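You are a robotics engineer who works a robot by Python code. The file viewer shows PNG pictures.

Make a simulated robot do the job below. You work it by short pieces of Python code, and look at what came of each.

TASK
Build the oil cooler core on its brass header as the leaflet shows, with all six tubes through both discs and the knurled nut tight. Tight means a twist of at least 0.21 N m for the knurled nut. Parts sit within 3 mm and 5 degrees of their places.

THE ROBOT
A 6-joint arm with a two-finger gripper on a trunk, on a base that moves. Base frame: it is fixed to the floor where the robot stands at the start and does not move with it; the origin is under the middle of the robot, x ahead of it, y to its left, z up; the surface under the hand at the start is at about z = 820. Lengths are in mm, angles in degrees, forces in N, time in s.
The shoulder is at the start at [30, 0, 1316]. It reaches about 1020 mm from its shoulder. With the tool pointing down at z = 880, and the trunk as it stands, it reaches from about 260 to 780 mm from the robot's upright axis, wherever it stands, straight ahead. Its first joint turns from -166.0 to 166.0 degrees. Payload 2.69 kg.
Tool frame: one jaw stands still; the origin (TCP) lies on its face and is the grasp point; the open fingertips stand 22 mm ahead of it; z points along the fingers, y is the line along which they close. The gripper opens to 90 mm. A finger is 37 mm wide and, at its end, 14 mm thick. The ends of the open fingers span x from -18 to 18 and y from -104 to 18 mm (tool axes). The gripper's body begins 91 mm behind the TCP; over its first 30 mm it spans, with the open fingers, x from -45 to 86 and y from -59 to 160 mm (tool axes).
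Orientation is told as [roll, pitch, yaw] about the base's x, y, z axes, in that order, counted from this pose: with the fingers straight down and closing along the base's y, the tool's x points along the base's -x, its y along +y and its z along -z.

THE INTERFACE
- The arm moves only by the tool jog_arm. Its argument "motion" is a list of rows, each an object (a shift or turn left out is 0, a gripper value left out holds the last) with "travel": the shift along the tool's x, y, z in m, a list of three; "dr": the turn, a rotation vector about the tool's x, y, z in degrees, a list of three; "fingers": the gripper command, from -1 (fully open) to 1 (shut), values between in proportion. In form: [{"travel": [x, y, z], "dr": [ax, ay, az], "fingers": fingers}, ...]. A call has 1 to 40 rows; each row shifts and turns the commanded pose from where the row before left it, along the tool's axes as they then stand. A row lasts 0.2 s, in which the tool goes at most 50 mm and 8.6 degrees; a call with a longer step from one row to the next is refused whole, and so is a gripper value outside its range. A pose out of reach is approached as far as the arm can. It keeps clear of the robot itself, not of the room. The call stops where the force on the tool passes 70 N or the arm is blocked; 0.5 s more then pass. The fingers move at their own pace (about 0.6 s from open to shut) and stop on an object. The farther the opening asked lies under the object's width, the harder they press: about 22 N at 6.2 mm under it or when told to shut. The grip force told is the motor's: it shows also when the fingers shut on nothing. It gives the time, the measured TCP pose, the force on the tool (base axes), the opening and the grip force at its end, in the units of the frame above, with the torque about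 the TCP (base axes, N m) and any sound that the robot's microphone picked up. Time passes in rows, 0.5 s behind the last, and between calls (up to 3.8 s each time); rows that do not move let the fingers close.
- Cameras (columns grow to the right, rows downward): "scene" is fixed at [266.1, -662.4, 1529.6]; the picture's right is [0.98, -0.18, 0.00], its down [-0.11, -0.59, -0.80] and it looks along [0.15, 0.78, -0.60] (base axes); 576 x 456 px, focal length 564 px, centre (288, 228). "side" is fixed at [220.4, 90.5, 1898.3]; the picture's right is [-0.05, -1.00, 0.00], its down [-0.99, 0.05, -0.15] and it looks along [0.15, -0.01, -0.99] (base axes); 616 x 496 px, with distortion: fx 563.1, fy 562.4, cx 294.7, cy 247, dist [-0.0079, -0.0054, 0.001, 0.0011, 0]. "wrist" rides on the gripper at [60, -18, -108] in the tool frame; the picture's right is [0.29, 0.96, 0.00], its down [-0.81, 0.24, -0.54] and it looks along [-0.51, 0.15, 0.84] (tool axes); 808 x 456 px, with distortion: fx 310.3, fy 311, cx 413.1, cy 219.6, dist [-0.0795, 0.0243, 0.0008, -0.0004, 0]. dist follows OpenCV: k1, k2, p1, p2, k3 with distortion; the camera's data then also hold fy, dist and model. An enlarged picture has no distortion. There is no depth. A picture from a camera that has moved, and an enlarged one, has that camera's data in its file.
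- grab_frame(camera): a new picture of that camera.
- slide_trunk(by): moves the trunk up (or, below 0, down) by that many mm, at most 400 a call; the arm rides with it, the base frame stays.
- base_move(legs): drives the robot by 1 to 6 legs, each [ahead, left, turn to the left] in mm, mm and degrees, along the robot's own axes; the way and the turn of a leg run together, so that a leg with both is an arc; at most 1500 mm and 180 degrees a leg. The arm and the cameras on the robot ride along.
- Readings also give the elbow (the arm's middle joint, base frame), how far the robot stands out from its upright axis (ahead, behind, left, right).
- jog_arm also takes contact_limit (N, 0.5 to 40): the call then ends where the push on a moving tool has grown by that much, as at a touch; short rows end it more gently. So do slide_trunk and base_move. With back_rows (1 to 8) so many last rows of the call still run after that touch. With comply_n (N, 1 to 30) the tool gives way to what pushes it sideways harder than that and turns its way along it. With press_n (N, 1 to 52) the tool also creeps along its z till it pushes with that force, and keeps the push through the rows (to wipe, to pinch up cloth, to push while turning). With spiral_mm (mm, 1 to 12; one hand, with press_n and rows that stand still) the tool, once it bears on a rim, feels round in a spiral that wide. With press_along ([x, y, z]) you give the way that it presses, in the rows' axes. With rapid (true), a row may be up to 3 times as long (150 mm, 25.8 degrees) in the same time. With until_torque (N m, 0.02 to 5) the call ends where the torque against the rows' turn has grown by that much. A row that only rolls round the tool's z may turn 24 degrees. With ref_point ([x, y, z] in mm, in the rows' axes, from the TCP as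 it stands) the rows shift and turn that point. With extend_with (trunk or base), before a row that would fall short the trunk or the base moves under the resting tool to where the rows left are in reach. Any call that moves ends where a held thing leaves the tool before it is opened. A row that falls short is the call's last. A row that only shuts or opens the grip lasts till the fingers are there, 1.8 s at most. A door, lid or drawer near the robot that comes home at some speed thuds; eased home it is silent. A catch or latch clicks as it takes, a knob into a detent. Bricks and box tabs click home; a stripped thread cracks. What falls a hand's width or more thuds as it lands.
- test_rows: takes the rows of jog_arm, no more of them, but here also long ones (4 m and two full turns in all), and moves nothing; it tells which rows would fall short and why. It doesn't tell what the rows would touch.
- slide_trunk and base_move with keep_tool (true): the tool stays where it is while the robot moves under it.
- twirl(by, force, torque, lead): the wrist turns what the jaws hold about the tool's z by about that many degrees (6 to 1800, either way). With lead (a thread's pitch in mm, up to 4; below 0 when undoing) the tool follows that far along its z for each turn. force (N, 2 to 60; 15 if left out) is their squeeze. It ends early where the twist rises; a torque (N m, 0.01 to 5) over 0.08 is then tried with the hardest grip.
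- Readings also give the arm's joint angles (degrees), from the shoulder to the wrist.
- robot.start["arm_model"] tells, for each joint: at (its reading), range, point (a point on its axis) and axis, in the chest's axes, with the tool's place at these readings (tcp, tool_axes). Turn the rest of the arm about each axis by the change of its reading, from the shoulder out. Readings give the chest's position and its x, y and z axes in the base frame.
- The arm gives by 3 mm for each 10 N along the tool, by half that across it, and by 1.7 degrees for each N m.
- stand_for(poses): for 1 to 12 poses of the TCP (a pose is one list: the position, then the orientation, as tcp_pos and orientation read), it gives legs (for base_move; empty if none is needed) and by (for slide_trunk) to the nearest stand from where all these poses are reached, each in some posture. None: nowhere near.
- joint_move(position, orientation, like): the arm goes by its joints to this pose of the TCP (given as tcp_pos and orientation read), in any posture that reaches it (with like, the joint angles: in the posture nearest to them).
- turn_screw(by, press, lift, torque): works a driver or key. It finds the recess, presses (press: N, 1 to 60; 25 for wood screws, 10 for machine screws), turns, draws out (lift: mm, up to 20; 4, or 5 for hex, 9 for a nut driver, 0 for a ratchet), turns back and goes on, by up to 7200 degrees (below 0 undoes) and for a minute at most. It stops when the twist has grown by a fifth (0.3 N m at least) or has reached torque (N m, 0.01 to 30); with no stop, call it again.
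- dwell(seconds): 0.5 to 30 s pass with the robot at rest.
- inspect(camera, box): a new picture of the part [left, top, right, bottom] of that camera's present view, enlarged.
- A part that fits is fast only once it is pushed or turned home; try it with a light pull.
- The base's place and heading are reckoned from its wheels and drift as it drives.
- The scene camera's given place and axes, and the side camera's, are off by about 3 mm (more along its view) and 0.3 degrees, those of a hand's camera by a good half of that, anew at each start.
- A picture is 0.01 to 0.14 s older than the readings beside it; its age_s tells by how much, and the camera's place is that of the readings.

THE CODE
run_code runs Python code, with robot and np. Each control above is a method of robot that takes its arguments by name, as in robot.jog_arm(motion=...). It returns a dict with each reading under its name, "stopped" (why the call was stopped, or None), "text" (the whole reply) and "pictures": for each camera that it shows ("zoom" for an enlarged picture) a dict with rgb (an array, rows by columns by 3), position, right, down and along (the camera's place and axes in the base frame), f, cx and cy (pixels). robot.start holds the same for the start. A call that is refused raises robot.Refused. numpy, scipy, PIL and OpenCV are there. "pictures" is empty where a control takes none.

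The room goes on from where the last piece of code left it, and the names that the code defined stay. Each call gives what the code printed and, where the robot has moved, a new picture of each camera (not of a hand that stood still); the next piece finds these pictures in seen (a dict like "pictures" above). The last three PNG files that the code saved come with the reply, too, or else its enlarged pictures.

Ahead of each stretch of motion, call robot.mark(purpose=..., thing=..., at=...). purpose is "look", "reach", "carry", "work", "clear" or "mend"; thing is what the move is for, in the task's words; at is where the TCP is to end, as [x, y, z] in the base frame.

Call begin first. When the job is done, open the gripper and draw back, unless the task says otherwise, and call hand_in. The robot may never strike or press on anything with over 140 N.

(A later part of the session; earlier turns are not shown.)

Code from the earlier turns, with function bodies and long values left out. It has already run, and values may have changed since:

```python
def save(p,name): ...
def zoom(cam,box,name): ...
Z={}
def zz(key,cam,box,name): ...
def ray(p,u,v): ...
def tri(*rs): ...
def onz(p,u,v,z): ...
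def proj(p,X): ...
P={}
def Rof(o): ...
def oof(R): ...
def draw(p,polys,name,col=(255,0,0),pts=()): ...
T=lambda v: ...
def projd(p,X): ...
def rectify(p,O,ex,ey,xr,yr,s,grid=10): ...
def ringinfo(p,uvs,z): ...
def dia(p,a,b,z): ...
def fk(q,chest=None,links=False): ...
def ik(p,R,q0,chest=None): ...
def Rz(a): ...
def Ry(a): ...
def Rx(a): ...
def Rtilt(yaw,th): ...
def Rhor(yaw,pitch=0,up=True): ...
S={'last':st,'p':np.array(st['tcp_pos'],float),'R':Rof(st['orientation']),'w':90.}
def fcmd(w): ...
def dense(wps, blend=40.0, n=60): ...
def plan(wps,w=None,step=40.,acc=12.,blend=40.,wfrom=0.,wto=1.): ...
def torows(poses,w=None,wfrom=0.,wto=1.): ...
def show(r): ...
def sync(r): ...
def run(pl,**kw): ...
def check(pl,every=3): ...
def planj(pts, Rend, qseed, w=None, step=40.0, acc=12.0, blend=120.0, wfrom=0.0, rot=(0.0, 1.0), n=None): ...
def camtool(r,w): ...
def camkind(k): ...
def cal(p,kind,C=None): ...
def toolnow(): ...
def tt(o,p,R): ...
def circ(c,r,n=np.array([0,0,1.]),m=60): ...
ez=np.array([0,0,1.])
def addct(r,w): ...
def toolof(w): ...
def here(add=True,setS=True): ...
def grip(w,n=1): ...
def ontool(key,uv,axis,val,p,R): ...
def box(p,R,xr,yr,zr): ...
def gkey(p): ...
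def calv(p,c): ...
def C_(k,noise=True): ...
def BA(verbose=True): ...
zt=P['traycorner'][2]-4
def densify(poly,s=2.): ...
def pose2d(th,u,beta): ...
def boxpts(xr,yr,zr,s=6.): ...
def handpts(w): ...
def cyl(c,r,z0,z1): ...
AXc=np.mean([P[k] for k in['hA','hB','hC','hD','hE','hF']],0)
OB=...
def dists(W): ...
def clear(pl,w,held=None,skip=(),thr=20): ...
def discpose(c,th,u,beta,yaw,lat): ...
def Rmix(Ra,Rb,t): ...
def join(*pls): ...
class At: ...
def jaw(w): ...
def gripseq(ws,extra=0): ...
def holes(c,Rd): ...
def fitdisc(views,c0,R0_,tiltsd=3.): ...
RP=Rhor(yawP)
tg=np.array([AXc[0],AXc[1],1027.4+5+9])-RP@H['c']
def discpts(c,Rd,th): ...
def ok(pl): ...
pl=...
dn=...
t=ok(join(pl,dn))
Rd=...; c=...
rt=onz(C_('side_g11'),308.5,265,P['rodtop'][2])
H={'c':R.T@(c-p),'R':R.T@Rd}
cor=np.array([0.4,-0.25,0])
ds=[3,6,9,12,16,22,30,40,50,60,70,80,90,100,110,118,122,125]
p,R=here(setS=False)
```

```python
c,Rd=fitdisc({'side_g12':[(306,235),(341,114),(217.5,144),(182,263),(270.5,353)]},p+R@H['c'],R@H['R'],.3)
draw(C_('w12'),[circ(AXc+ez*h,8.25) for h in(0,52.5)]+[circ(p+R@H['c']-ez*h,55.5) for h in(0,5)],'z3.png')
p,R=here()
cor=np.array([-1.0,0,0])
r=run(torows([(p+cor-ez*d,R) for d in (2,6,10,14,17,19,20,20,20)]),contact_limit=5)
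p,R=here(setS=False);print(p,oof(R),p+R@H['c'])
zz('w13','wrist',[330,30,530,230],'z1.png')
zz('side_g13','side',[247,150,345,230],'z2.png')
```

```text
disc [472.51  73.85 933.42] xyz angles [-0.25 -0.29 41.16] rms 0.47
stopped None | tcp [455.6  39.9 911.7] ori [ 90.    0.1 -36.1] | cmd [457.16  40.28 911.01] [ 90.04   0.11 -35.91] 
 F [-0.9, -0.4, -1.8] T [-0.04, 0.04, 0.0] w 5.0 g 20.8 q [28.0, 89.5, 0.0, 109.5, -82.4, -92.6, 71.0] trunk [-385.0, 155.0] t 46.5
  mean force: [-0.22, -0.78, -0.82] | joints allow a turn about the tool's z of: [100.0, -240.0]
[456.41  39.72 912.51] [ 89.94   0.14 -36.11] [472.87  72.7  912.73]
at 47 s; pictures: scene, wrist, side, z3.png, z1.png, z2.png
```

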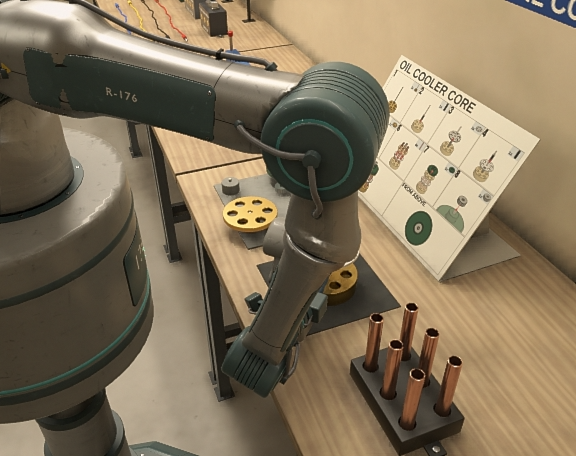

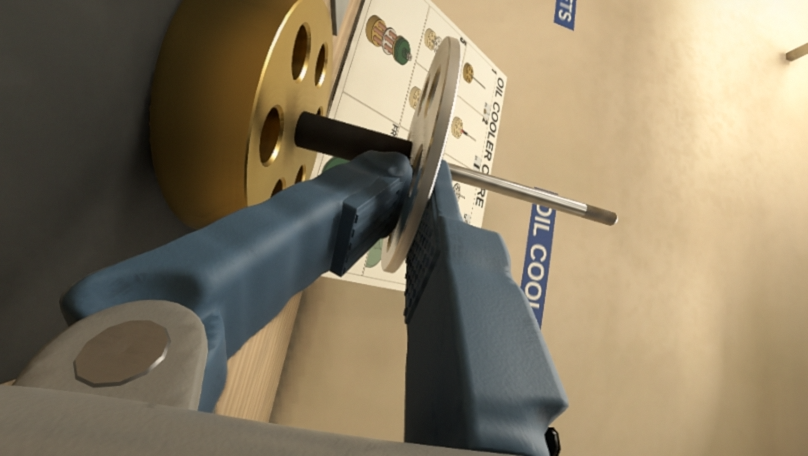

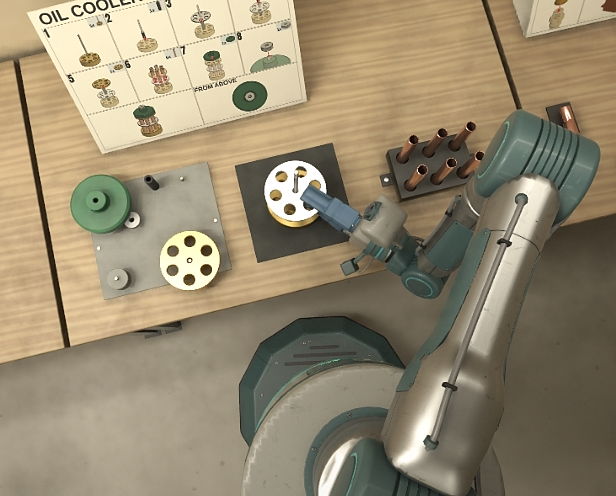

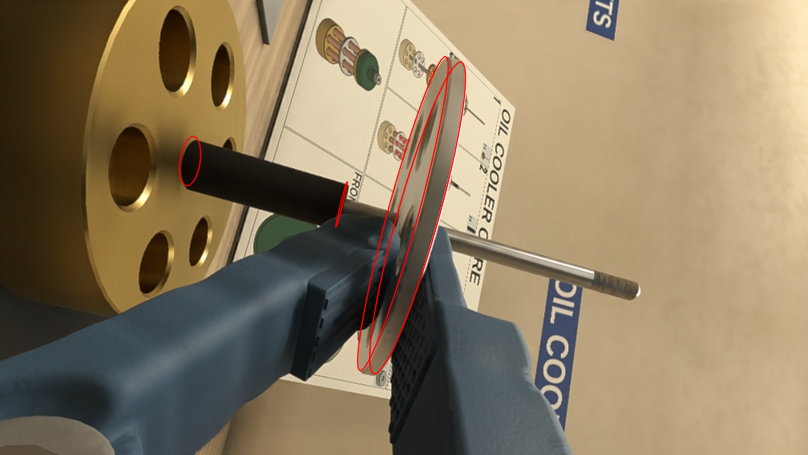

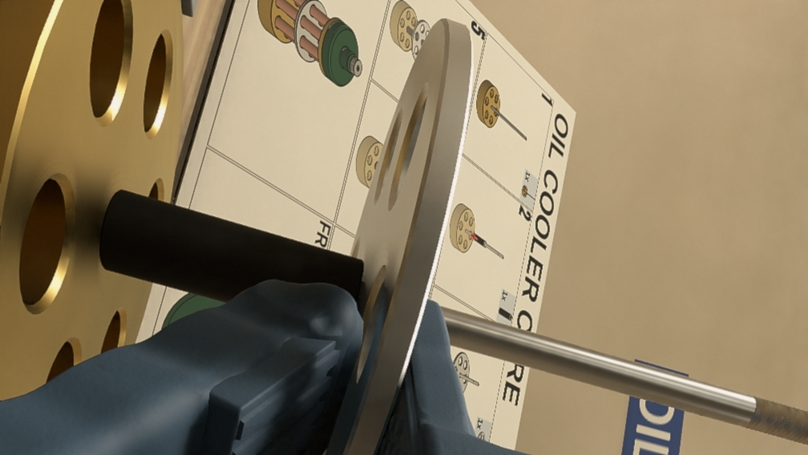

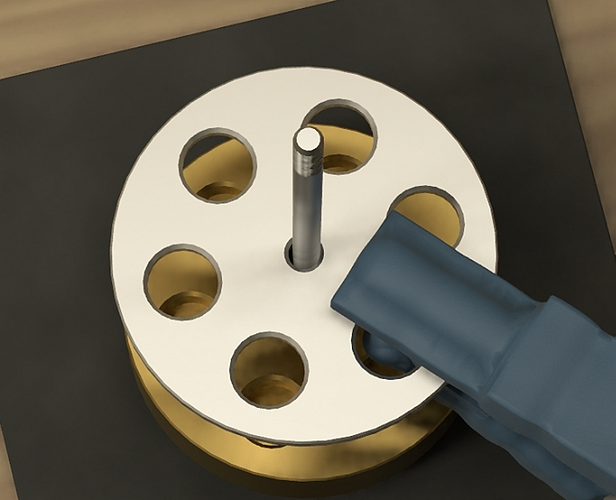

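```python
p,R=here()
r=run(torows([(p-ez*1.7,R)]))
robot.mark(purpose='clear',thing='white disc',at=(p-R[:,2]*58+ez*3).tolist())
r=run(gripseq([15],1))
p,R=here()
zz('w14','wrist',[330,30,530,230],'z1.png')
r=run(plan([(p+ez*4,R,3),(p+ez*4-R[:,2]*58,R)],step=20,acc=4))
zz('side_g14','side',[247,150,345,230],'z2.png')
zz('w15','wrist',[250,0,580,330],'z3.png')
```

```text
stopped None | tcp [456.3  40.4 911.1] ori [ 90.5   0.1 -36.2] | cmd [456.41  39.72 910.81] [ 89.94   0.14 -36.11] 
 F [-0.2, -0.9, 3.1] T [0.12, -0.04, -0.01] w 5.0 g 21.3 q [28.0, 90.0, 0.0, 109.1, -82.5, -93.2, 71.1] trunk [-385.0, 155.0] t 47.1
  joints allow a turn about the tool's z of: [100.0, -240.0]
stopped None | tcp [456.6  40.7 911. ] ori [ 90.6   0.3 -36.2] | cmd [456.41  39.72 910.81] [ 89.94   0.14 -36.11] 
 F [0.5, -0.5, 1.2] T [0.0, -0.02, -0.03] w 14.9 g 0.1 q [28.0, 90.1, 0.0, 109.0, -82.5, -93.3, 71.2] trunk [-385.0, 155.0] t 48.8
  mean force: [-0.19, -0.53, 0.71] | joints allow a turn about the tool's z of: [100.0, -240.0]
stopped None | tcp [422.1  -6.1 911.5] ori [ 90.2   0.3 -36.2] | cmd [422.54  -6.33 914.71] [ 90.66   0.31 -36.25] 
 F [-0.7, -0.5, -0.4] T [0.0, -0.03, -0.01] w 14.9 g 0.0 q [38.3, 89.8, 0.0, 109.9, -92.0, -89.5, 70.4] trunk [-385.0, 155.0] t 50.5
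  joints allow a turn about the tool's z of: [100.0, -240.0]
at 51 s; pictures: scene, wrist, side, z1.png, z2.png, z3.png
```

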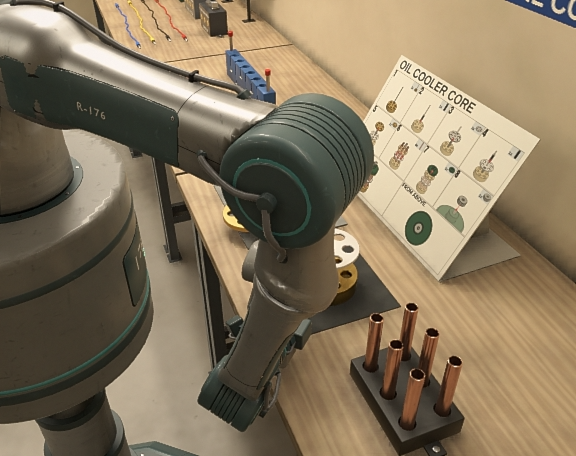

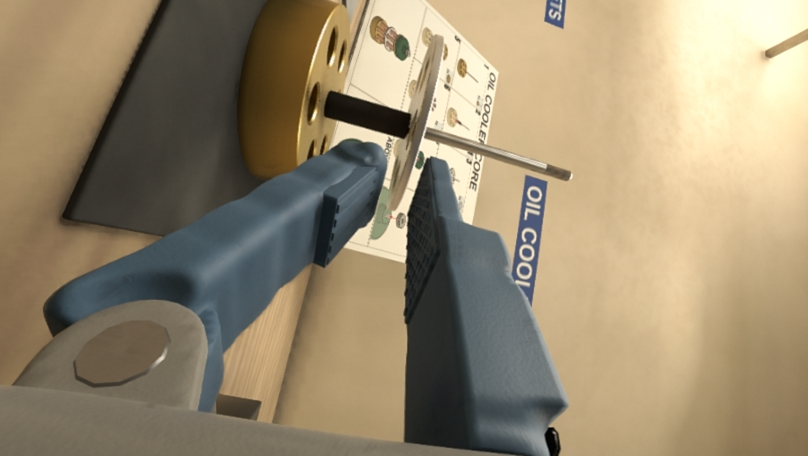

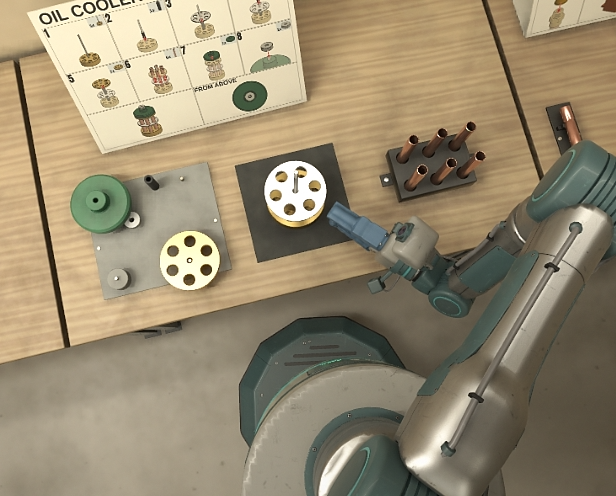

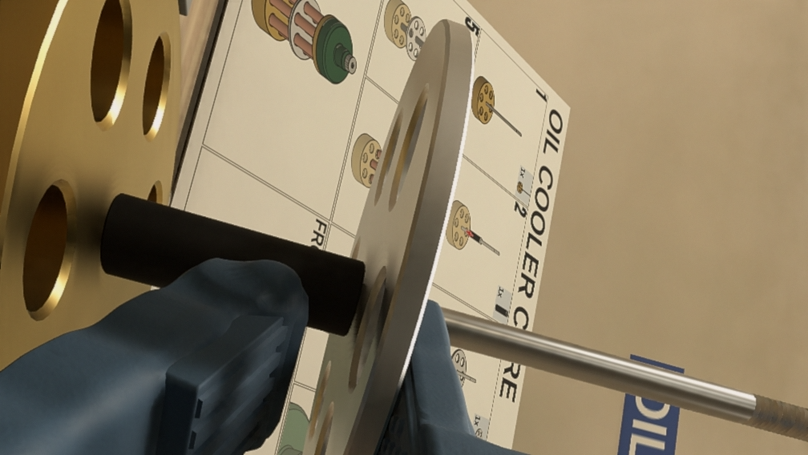

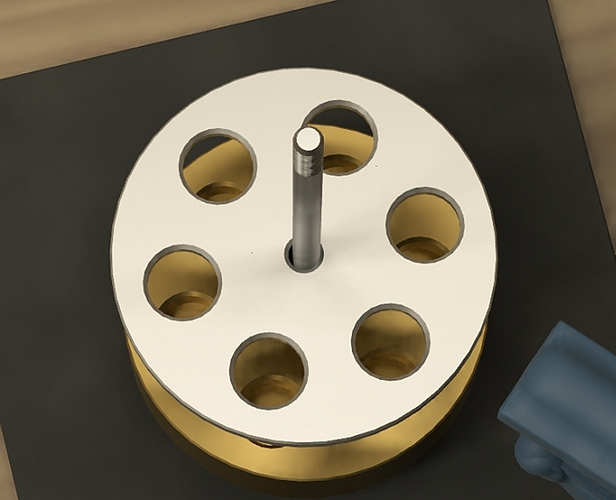

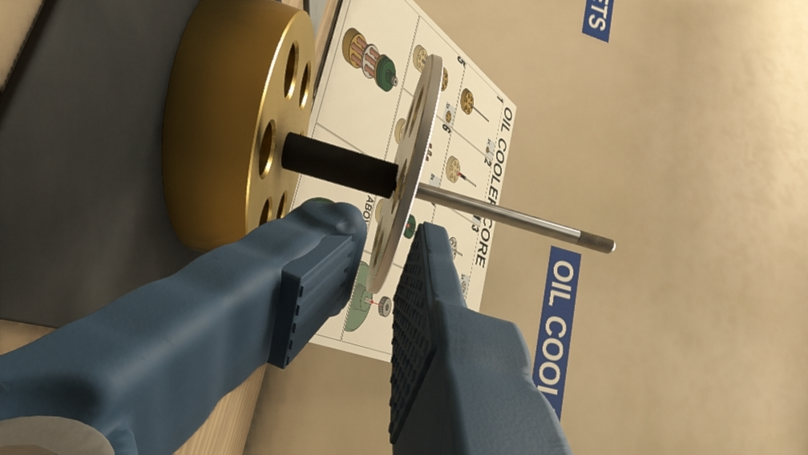

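```python
cW,RWd=fitdisc({'side_g14':[(340,137.5),(218,166),(182,283),(268.5,371),(391,341.5),(425.5,225)]},AXc+ez*57.7,Rz(-19),.3)
OB['white']=cyl(AXc,55.5,906,911)
_run=run
def run(pl,**kw):
    start=(S['p'].copy(),S['R'].copy());q0=np.array(S['last']['joint angles'])
    r=_run(pl,**kw);LOG2.append((start,q0,pl,r));return r
LOG2=[]
p,R=here()
Rsp=Rtilt(30,35)
tg2=P['sp2']-Rsp@np.array([-9,-8.1,-7.5])
pre=tg2+Rsp[:,1]*5+ez*28
for xm,ym,zm in((410,40,1010),(420,30,1040)):
    pl=plan([(np.array([xm,ym,zm],float),Rmix(R,Rsp,.45),90),(np.array([465,290,990.]),Rmix(R,Rsp,.9),70),(pre+ez*25,Rsp,20),(pre,Rsp)],w=32,step=42,acc=10,wfrom=.3)
    clear(pl,32,thr=30);print(ok(pl))
```

```text
disc [471.79  74.3  913.47] xyz angles [ -0.05   0.01 -19.09] rms 0.34
rows 19 max step 39.4 7.2 near: {('fixed', 'white'): (17.3, 0), ('jaw', 'white'): (18.0, 3), ('fixed', 'rod'): (27.3, 7), ('jaw', 'rod'): (11.4, 9), ('fixed', 'sp2'): (4.7, 18), ('jaw', 'sp2'): (13.5, 18), ('fixed', 'cover'): (21.9, 18)}
every row is in reach
rows 19 max step 40.1 7.3 near: {('fixed', 'white'): (17.6, 0), ('jaw', 'white'): (20.5, 3), ('fixed', 'rod'): (18.3, 7), ('jaw', 'rod'): (3.3, 9), ('fixed', 'sp2'): (4.7, 18), ('jaw', 'sp2'): (13.5, 18), ('fixed', 'cover'): (21.9, 18)}
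every row is in reach
at 51 s; pictures: scene, wrist, side
```

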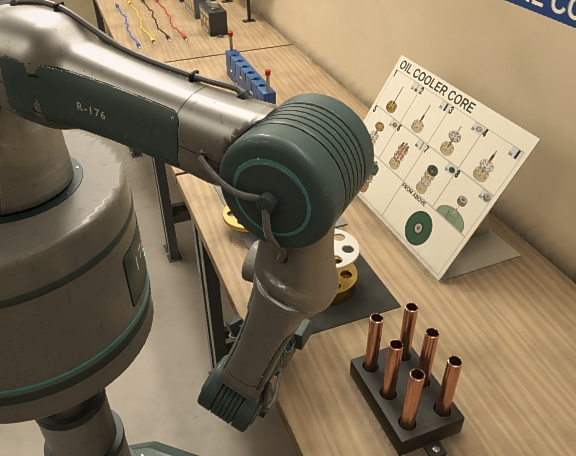

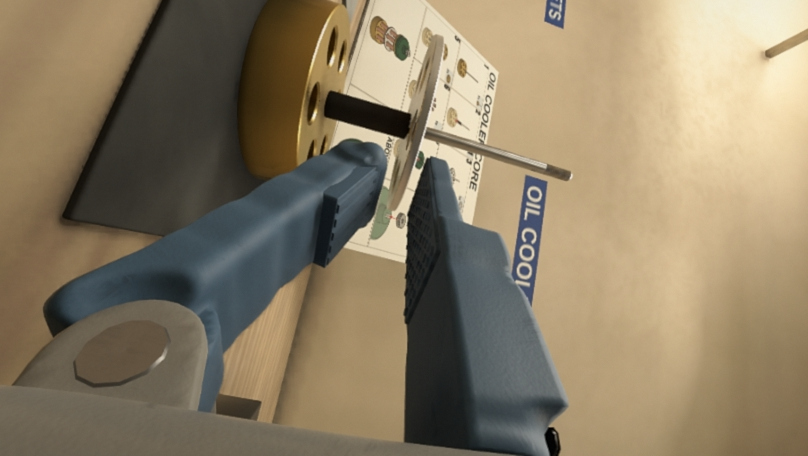

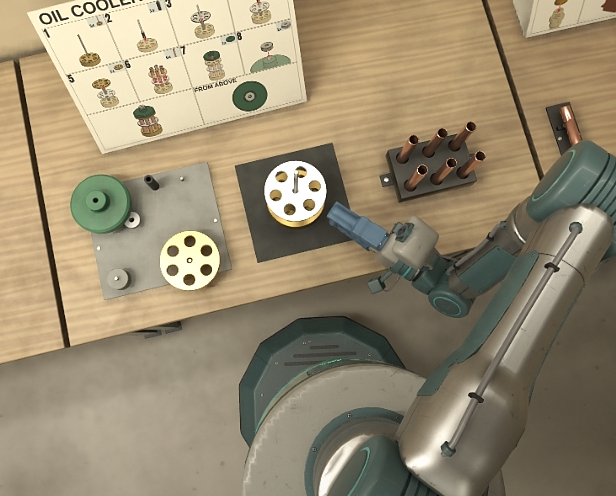

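```python
done=False
for xm,ym,zm,fr in((395,50,1000,.55),(400,50,1000,.6),(410,40,1010,.45)):
    pl=plan([(np.array([xm,ym,zm],float),Rmix(R,Rsp,fr),90),(np.array([455,290,985.]),Rmix(R,Rsp,.92),70),(pre+ez*25,Rsp,20),(pre,Rsp)],w=32,step=42,acc=10,wfrom=.55)
    t=ok(pl);print(xm,t)
    if t.startswith('every'): done=True;break
clear(pl,32,thr=30)
if done:
    robot.mark(purpose='reach',thing='second spacer',at=tg2.tolist())
    r=run(pl)
    p,R=here(setS=False);print(p-pre,oof(R))
    zz('w16_sp','wrist',[290,60,560,260],'z1.png')
    draw(C_('w16_sp'),[circ(P['sp2']-ez*h,8.25) for h in(0.5,52)],'z1.png')
```

```text
395 every row is in reach
rows 20 max step 39.6 7.2 near: {('fixed', 'white'): (17.1, 1), ('jaw', 'white'): (18.5, 4), ('jaw', 'rod'): (24.4, 10), ('fixed', 'sp2'): (4.8, 19), ('jaw', 'sp2'): (13.5, 19), ('fixed', 'cover'): (21.9, 19)}
stopped None | tcp [506.1 356.  894.8] ori [  0.4 -35.1  29.6] | cmd [506.59 356.87 895.29] [  0. -35.  30.] 
 F [0.6, -0.5, -0.1] T [-0.05, 0.01, -0.03] w 32.0 g 0.0 q [-38.7, 63.6, 0.0, 111.1, 9.8, -30.1, -1.0] trunk [-385.0, 155.0] t 55.6
  joints allow a turn about the tool's z of: [170.0, -170.0]
[ 0.54 -1.81  0.1 ] [  0.37 -35.2   29.52]
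at 56 s; pictures: scene, wrist, side, z1.png
```

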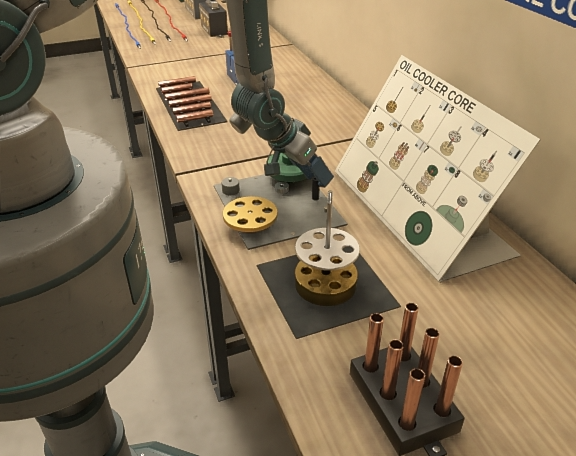

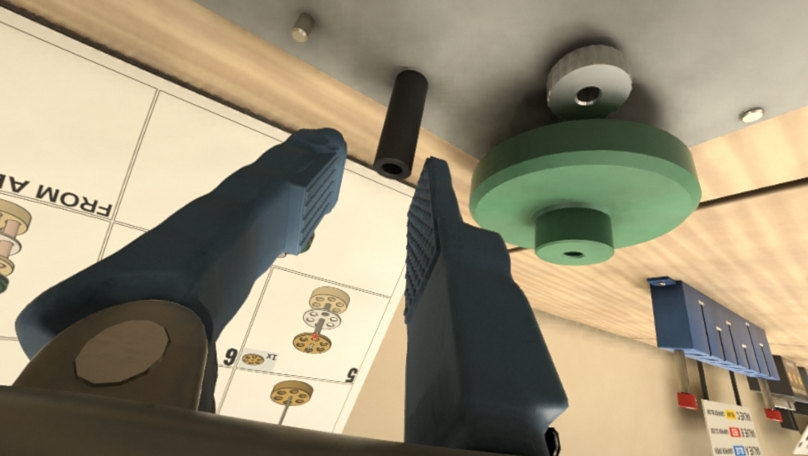

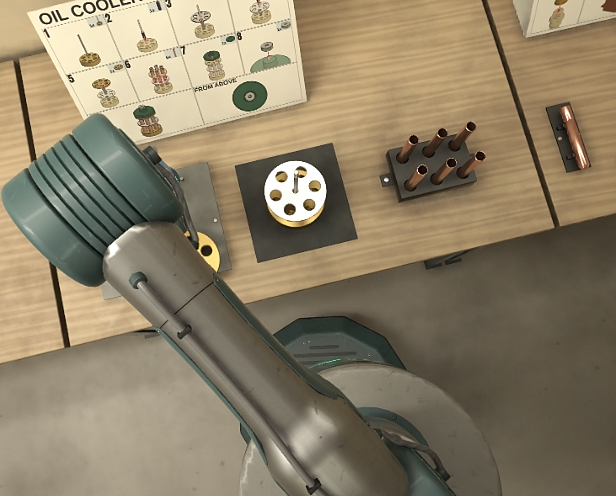

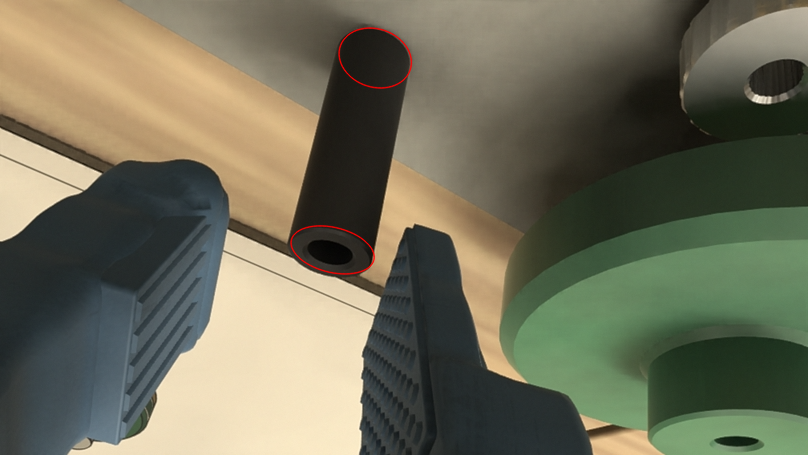

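```python
Z['w16_cov']=robot.inspect(camera='wrist',box=[450,30,808,280])['pictures']['zoom']
p,R=here()
pl=plan([(tg2+Rsp[:,1]*2.5+ez*8,Rsp,6),(tg2+Rsp[:,1]*.3,Rsp)],step=12,acc=4)
r=run(pl)
p,R=here();rel=R.T@(P['sp2']-p);print(rel)
if -10<rel[1]<-6.5 and rel[2]<-4:
    r=run(gripseq([0]))
    p,R=here();print(R.T@(P['sp2']-p),oof(R))
zz('w17_sp','wrist',[320,60,500,260],'z1.png');save(Z['w16_cov'],'z2.png')
```

```text
stopped None | tcp [509.1 352.4 868. ] ori [ -0.1 -34.8  30.3] | cmd [508.94 352.8  867.29] [  0. -35.  30.] 
 F [0.4, 0.4, -0.6] T [-0.01, 0.05, 0.0] w 32.0 g 0.1 q [-38.3, 67.3, 0.0, 108.5, 9.1, -30.9, -1.3] trunk [-385.0, 155.0] t 56.9
  joints allow a turn about the tool's z of: [170.0, -170.0]
[-8.84 -8.2  -6.46]
stopped None | tcp [507.9 351.8 867.8] ori [ -0.2 -34.7  30.3] | cmd [508.6  352.33 868.23] [ -0.14 -34.78  30.23] 
 F [-0.6, 0.2, -0.1] T [0.02, 0.02, 0.03] w 15.7 g 22.1 q [-38.2, 67.3, 0.0, 108.6, 9.1, -30.9, -1.3] trunk [-385.0, 155.0] t 57.7
  mean force: [-0.12, -0.17, -0.25] | joints allow a turn about the tool's z of: [170.0, -170.0]
[-9.38 -8.91 -6.86] [ -0.04 -34.74  30.24]
at 58 s; pictures: scene, wrist, side, z1.png, z2.png
```

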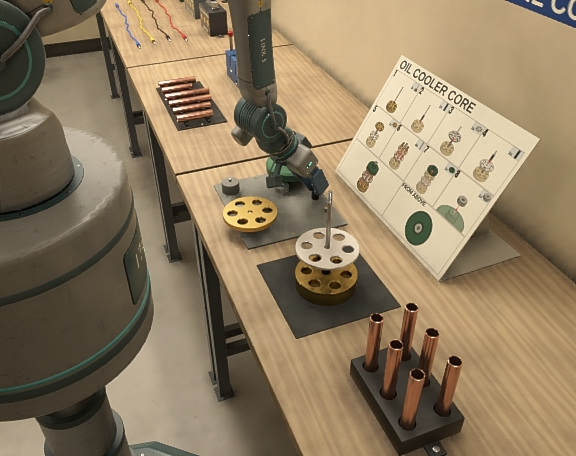

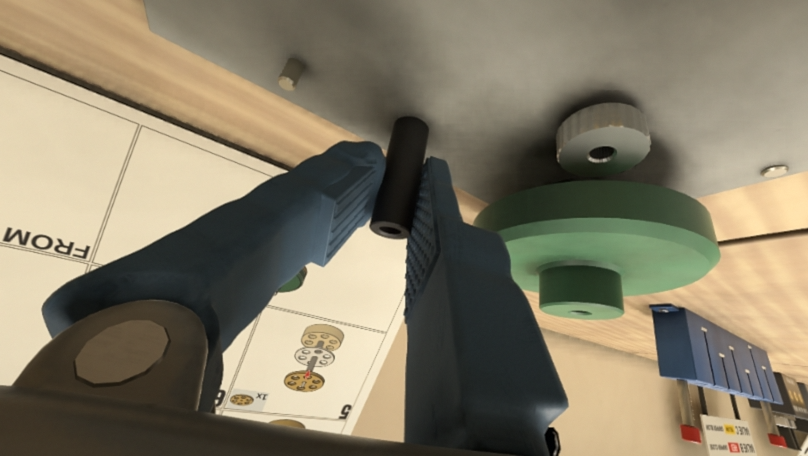

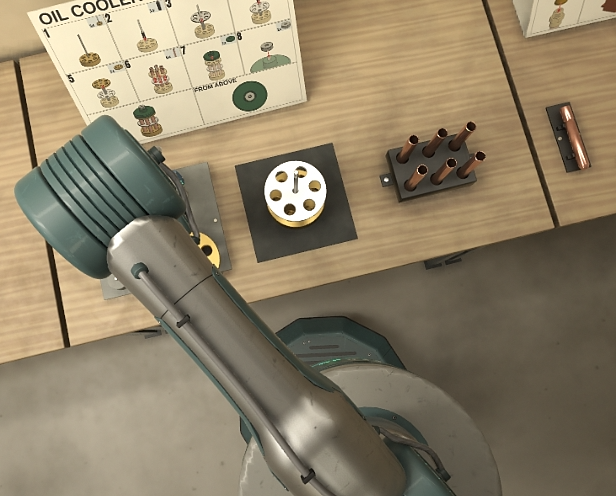

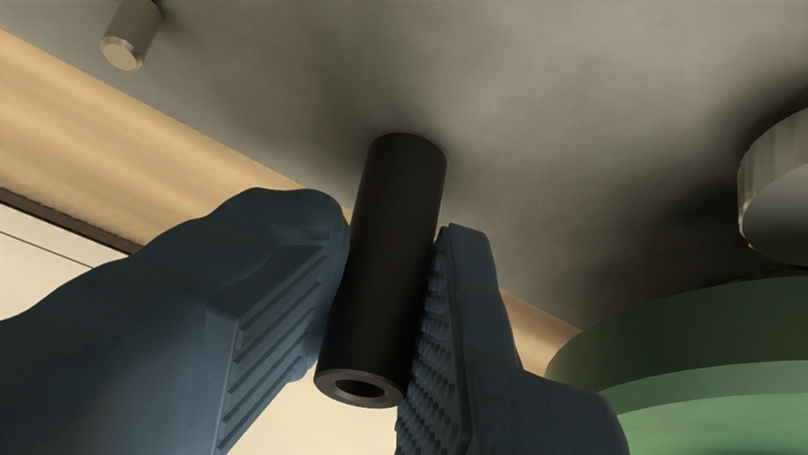

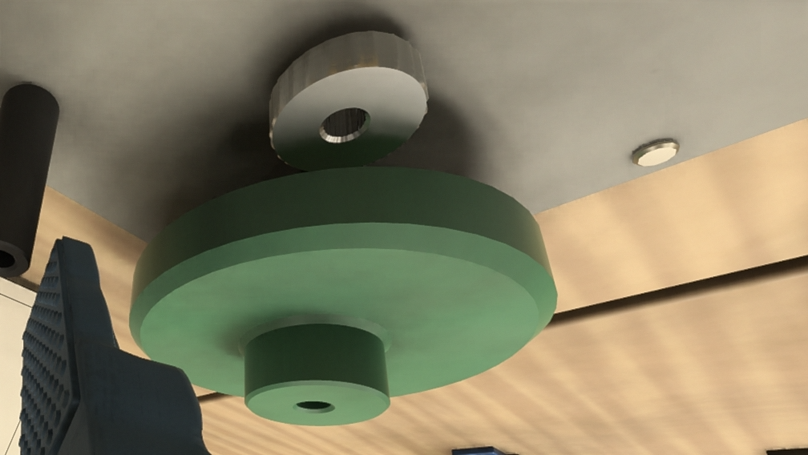

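```python
def here(add=True,setS=True):
    w=robot.grab_frame(camera='wrist')['pictures']['wrist']
    if add and S.get('added') is not S['last']: addct(S['last'],w);S['added']=S['last']
    p,R=toolof(w);p2,R2=toolnow()
    p=0.55*p+0.45*p2;R=Rmix(R,R2,.4)
    if setS: S['p'],S['R']=p,R
    return p,R
OB.pop('sp2')
p,R=here()
Rpl=Rz(10)@R
tg=np.array([464.3,77.2,1076.5])
robot.mark(purpose='carry',thing='second spacer',at=tg.tolist())
pl=plan([(p+ez*90,R,45),(tg+np.array([15,70,28.]),Rz(8)@R,50),(tg,Rpl)],step=38,acc=8)
r=run(pl)
p,R=here(setS=False);print(p-tg,oof(R))
zz('w18_sp','wrist',[345,70,480,170],'z1.png')
zz('scene_g18','scene',[285,140,381,216],'z2.png')
```

```text
stopped None | tcp [ 463.4   79.5 1076.5] ori [ -0.4 -34.5  40.3] | cmd [ 464.3   77.2 1076.5] [ -0.11 -34.73  40.27] 
 F [-0.9, -0.2, -0.1] T [0.02, 0.0, 0.0] w 15.7 g 21.8 q [1.4, 31.5, 0.0, 142.1, -48.0, -30.0, 7.8] trunk [-385.0, 155.0] t 61.6
  joints allow a turn about the tool's z of: [160.0, -180.0]
[-0.67  1.27  0.12] [ -0.4  -34.47  40.3 ]
at 62 s; pictures: scene, wrist, side, z1.png, z2.png
```

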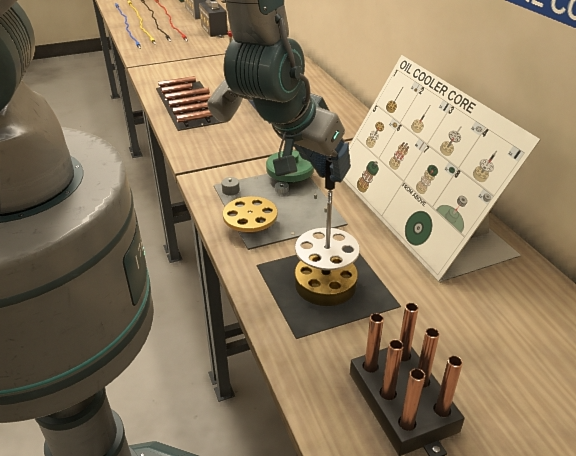

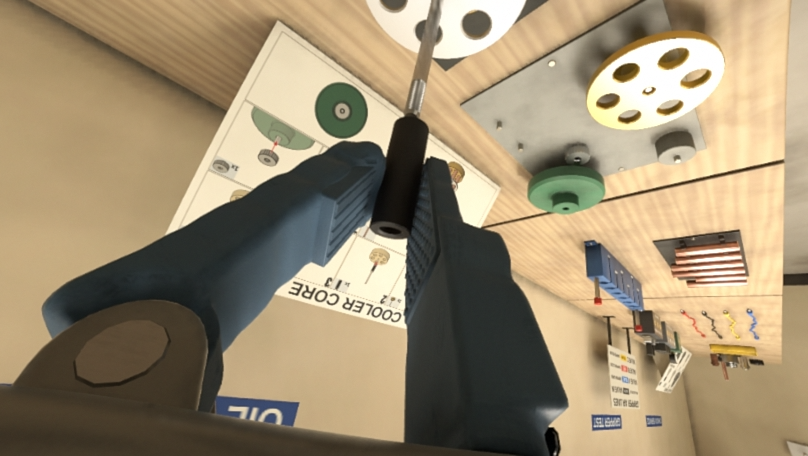

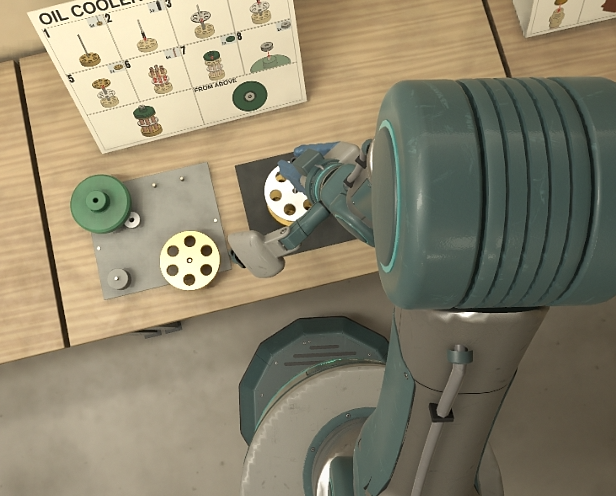

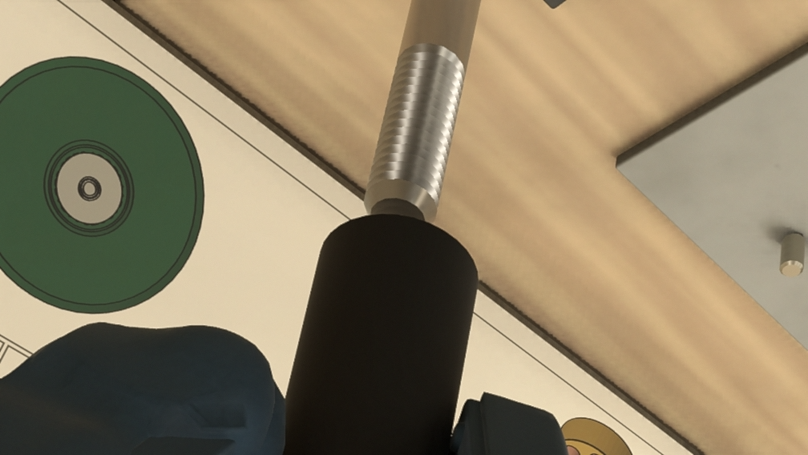

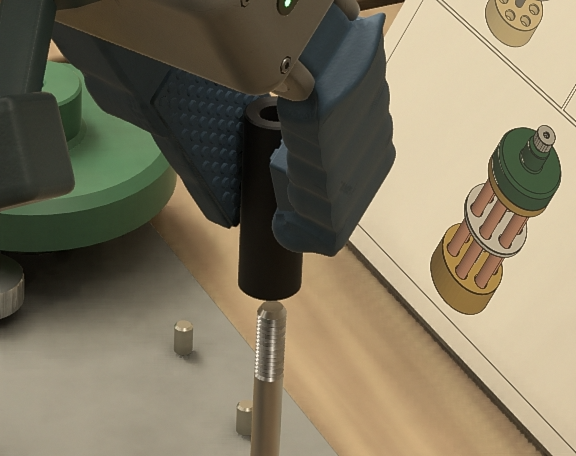

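```python
p,R=here()
cor=np.array([0.1,-1.7,0]);d=p[2]-951.5
robot.mark(purpose='carry',thing='second spacer',at=(p+cor-ez*d).tolist())
ds=[2,5,8,12,17,24]+list(np.linspace(34,d-4,10))+[d-1.5,d,d,d]
r=run(torows([(p+cor-ez*x,R) for x in ds]),contact_limit=8)
p,R=here(setS=False);print(p,oof(R))
zz('w19_sp','wrist',[250,0,580,260],'z1.png')
zz('scene_g19','scene',[270,160,400,320],'z2.png')
```

```text
stopped stopped in row 19: the force on the tool changed by as much as was asked; the commanded pose now lies on the row's line, as far along as the tool got | tcp [464.7  76.4 954. ] ori [ -0.3 -34.8  40.4] | cmd [464.7  76.4 954. ] [ -0.3 -34.8  40.4] 
 F [0.1, -0.4, 1.3] T [0.0, 0.0, 0.0] w 15.7 g 21.9 q [1.7, 53.4, 0.0, 136.0, -34.1, -42.3, -9.8] trunk [-385.0, 155.0] t 67.9
  joints allow a turn about the tool's z of: [180.0, -160.0] | stopped in row 19: the force on the tool changed by as much as was asked; the commanded pose now lies on the row's line, as far along as the tool got
[464.71  76.97 953.64] [ -0.33 -34.8   40.34]
at 68 s; pictures: scene, wrist, side, z1.png, z2.png
```

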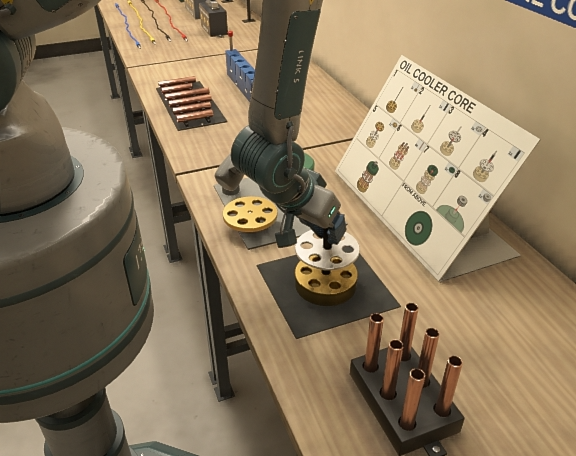

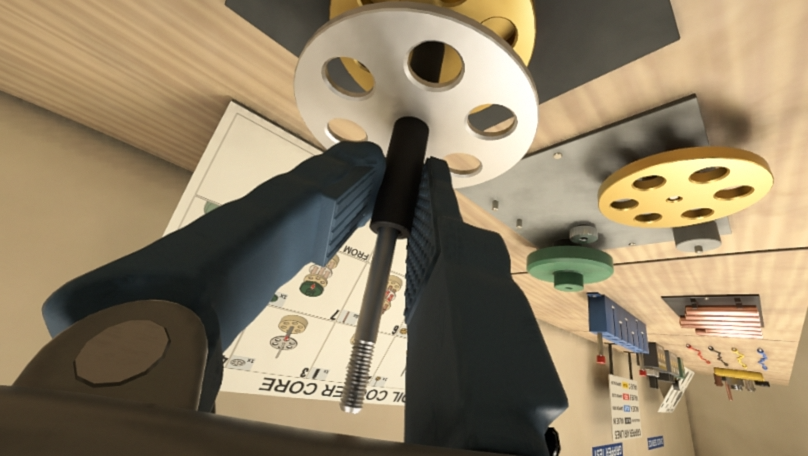

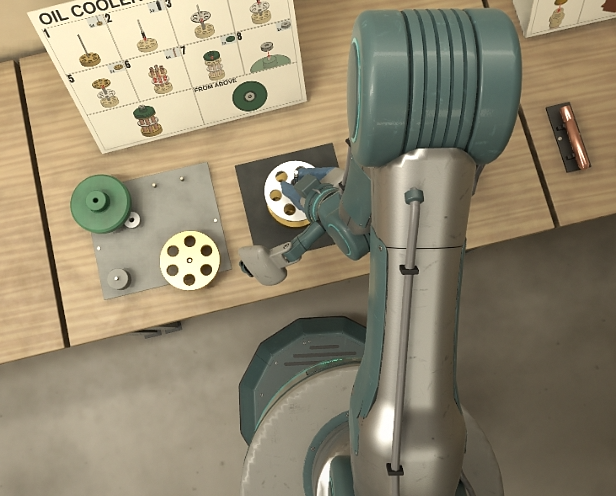

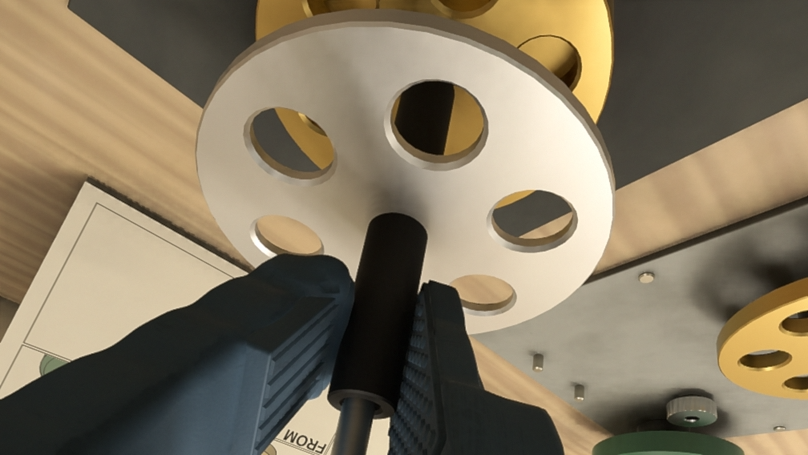

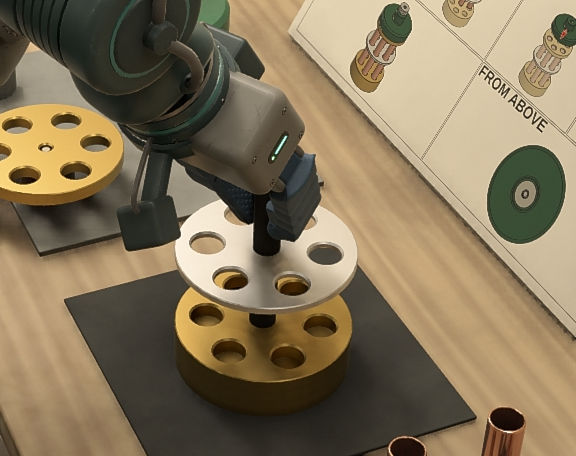

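```python
OB['s1']=cyl(AXc,8.3,zt,965.5);OB['white']=cyl(AXc,55.5,906,912.5)
p,R=here()
h0=Rz(40)[:,0]
plA=torows([(p,R),(p+R[:,1]*3,R)],26)
back=p+R[:,1]*4-h0*52+ez*20
with At(plA['poses'][-1]): plA=join(plA,plan([(back,R)],step=30,acc=10))
OPT={}
for yaw,lat in((10.7,-4),(5,-3),(-2,0)):
    gB,RB=discpose(P['brassC'],10,-34,10.5,yaw,lat);hB=Rz(yaw)[:,0];lB=Rz(yaw)[:,1]
    preB=gB-hB*40+lB*55+ez*3
    with At(plA['poses'][-1]):
        plB=plan([(np.array([400,270,975.]),Rmix(R,RB,.5),120),(preB+np.array([5,10,55.]),RB,45),(preB,RB)],step=40,acc=10)
        clear(plB,26,thr=15)
    with At(plB['poses'][-1]):
        plC=plan([(gB-hB*30+lB*38,RB,8),(gB-hB*6,RB,5),(gB,RB)],step=25,acc=25);clear(plC,26,thr=10)
    print(yaw,len(join(plA,plB)['rows']),ok(join(plA,plB,plC)))
    OPT[yaw]=(gB,RB,preB,plB)
for yaw in(-79,-72,48,41):
    RP=Rhor(yaw)
    for z in(975,1050):
        q,e=ik(np.array([AXc[0],AXc[1],z])-RP[:,2]*33,RP,[-40,70,0,100,100*np.sign(-yaw),-80,90]);print(yaw,z,q.round(0),round(e,1))
```

```text
rows 21 max step 27.1 7.0 near: {('jaw', 's1'): (9.9, 2), ('jaw', 'rod'): (12.4, 2), ('jaw', 'brass'): (14.5, 19), ('jaw', 'table'): (8.2, 20), ('fixed', 'brass'): (10.4, 20)}
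rows 3 max step 23.6 0.0 near: {('fixed', 'brass'): (5.8, 1), ('jaw', 'table'): (5.2, 2), ('jaw', 'brass'): (6.5, 2), ('jaw', 'pedB'): (3.1, 2)}
10.7 27 every row is in reach
rows 21 max step 27.1 7.2 near: {('jaw', 's1'): (10.2, 2), ('jaw', 'rod'): (12.6, 2), ('jaw', 'table'): (8.2, 20), ('fixed', 'brass'): (10.7, 20)}
rows 3 max step 23.6 0.0 near: {('fixed', 'brass'): (5.8, 1), ('jaw', 'table'): (5.2, 2), ('jaw', 'brass'): (6.5, 2), ('jaw', 'pedB'): (3.0, 2)}
5 27 every row is in reach
rows 22 max step 25.6 7.1 near: {('jaw', 's1'): (10.5, 2), ('jaw', 'rod'): (13.1, 2), ('jaw', 'table'): (8.2, 21), ('fixed', 'brass'): (11.8, 21)}
rows 3 max step 23.6 0.0 near: {('fixed', 'brass'): (5.8, 1), ('jaw', 'table'): (5.2, 2), ('jaw', 'brass'): (6.5, 2), ('jaw', 'pedB'): (3.1, 2)}
-2 28 every row is in reach
-79 975 [-41.  82.   0.  87. 120. -95.  80.] 0.0
-79 1050 [-41.  72.   0.  96. 119. -96.  79.] 0.0
-72 975 [-43.  81.   0.  93. 115. -93.  84.] 0.0
-72 1050 [-43.  70.   0. 101. 115. -93.  83.] 0.0
48 975 [ 26.  82.   0. 122. -75. -96.  67.] 0.0
48 1050 [ 26.  71.   0. 131. -75. -96.  68.] 0.0
41 975 [  24.   84.    0.  125.  -68. -102.   63.] 0.0
41 1050 [  24.   73.    0.  135.  -67. -102.   64.] 0.0
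at 68 s; pictures: scene, wrist, side
```

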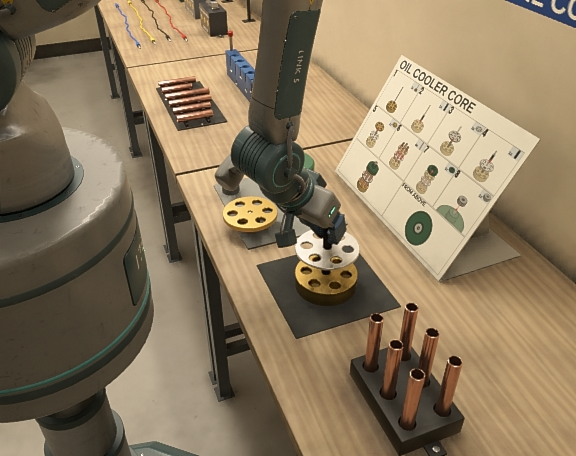

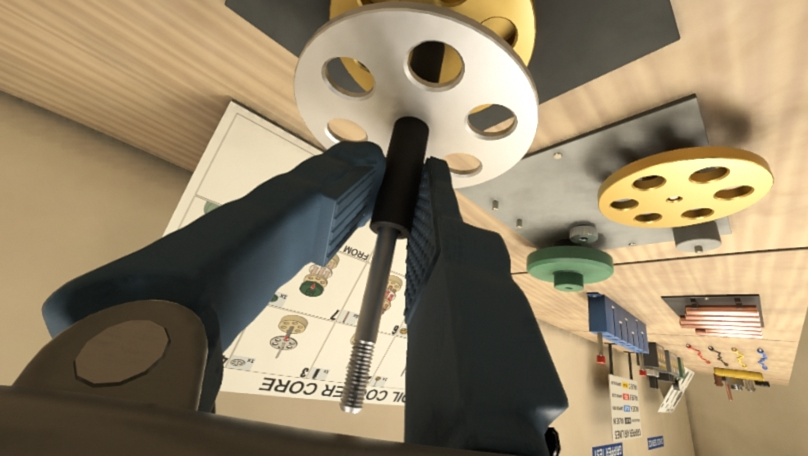

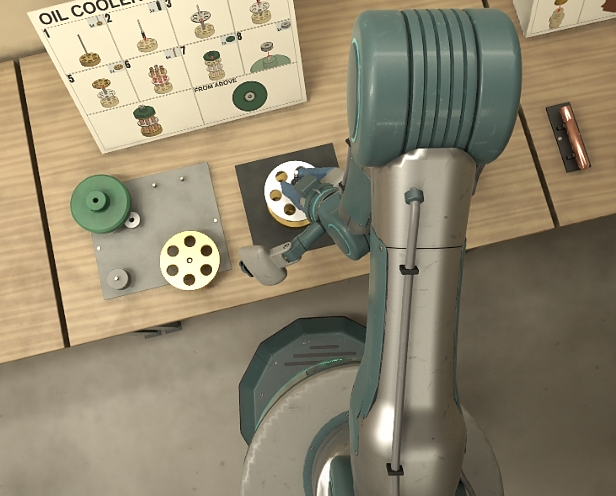

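```python
yaw=8.
gB,RB=discpose(P['brassC'],10,-34,10.5,yaw,-3);hB=Rz(yaw)[:,0];lB=Rz(yaw)[:,1]
preB=gB-hB*47+lB*40+ez*3
with At(plA['poses'][-1]):
    plB=plan([(np.array([395,270,975.]),Rmix(R,RB,.5),120),(preB+np.array([3,10,55.]),RB,45),(preB,RB)],step=40,acc=10)
    clear(plB,26,thr=20)
with At(plB['poses'][-1]):
    plC=plan([(gB-hB*34+lB*27,RB,8),(gB-hB*6,RB,5),(gB,RB)],step=15,acc=15)
t=ok(join(plA,plB,plC));print(t)
if t.startswith('every'):
    robot.mark(purpose='clear',thing='second spacer',at=back.tolist())
    r=run(plA)
    if not r['stopped']:
        robot.mark(purpose='reach',thing='brass disc',at=gB.tolist())
        r=run(plB)
    p,R=here(setS=False);print(p-preB,oof(R),oof(RB))
    zz('w20','wrist',[250,0,580,330],'z1.png')
    draw(C_('w20'),[circ(P['brassC']-ez*h,r) for h,r in((0,55.5),(10,55.5),(35.5,20))],'z1.png')
    zz('side_g20','side',[247,150,345,230],'z2.png')
    zz('side_g20b','side',[130,220,250,340],'z3.png')
```

```text
rows 21 max step 27.2 7.1 near: {('jaw', 's1'): (10.8, 2), ('jaw', 'rod'): (13.4, 2), ('jaw', 'brass'): (15.9, 19), ('fixed', 'brass'): (10.4, 20), ('jaw', 'table'): (8.2, 20)}
every row is in reach
stopped None | tcp [422.2  47.1 974.2] ori [ -0.2 -34.7  40.4] | cmd [422.3   46.61 973.62] [ -0.33 -34.8   40.34] 
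 F [0.6, 0.4, 0.5] T [-0.02, 0.03, 0.02] w 26.0 g 0.1 q [7.8, 50.5, 0.0, 143.3, -36.5, -45.2, -14.8] trunk [-385.0, 155.0] t 69.8
  joints allow a turn about the tool's z of: [180.0, -150.0]
stopped None | tcp [279.7 301.9 872.3] ori [ 79.6  -0.1 -82.1] | cmd [279.11 301.77 873.65] [ 79.5   0.  -82. ] 
 F [-0.5, 0.1, -0.1] T [0.04, -0.03, 0.0] w 26.0 g 0.1 q [-86.2, 91.2, 0.0, 116.0, 74.9, -86.1, 116.7] trunk [-385.0, 155.0] t 75.0
  joints allow a turn about the tool's z of: [50.0, -280.0]
[ 0.99  0.96 -1.02] [ 79.65  -0.03 -82.15] [ 79.5   0.  -82. ]
at 75 s; pictures: scene, wrist, side, z1.png, z2.png, z3.png
```

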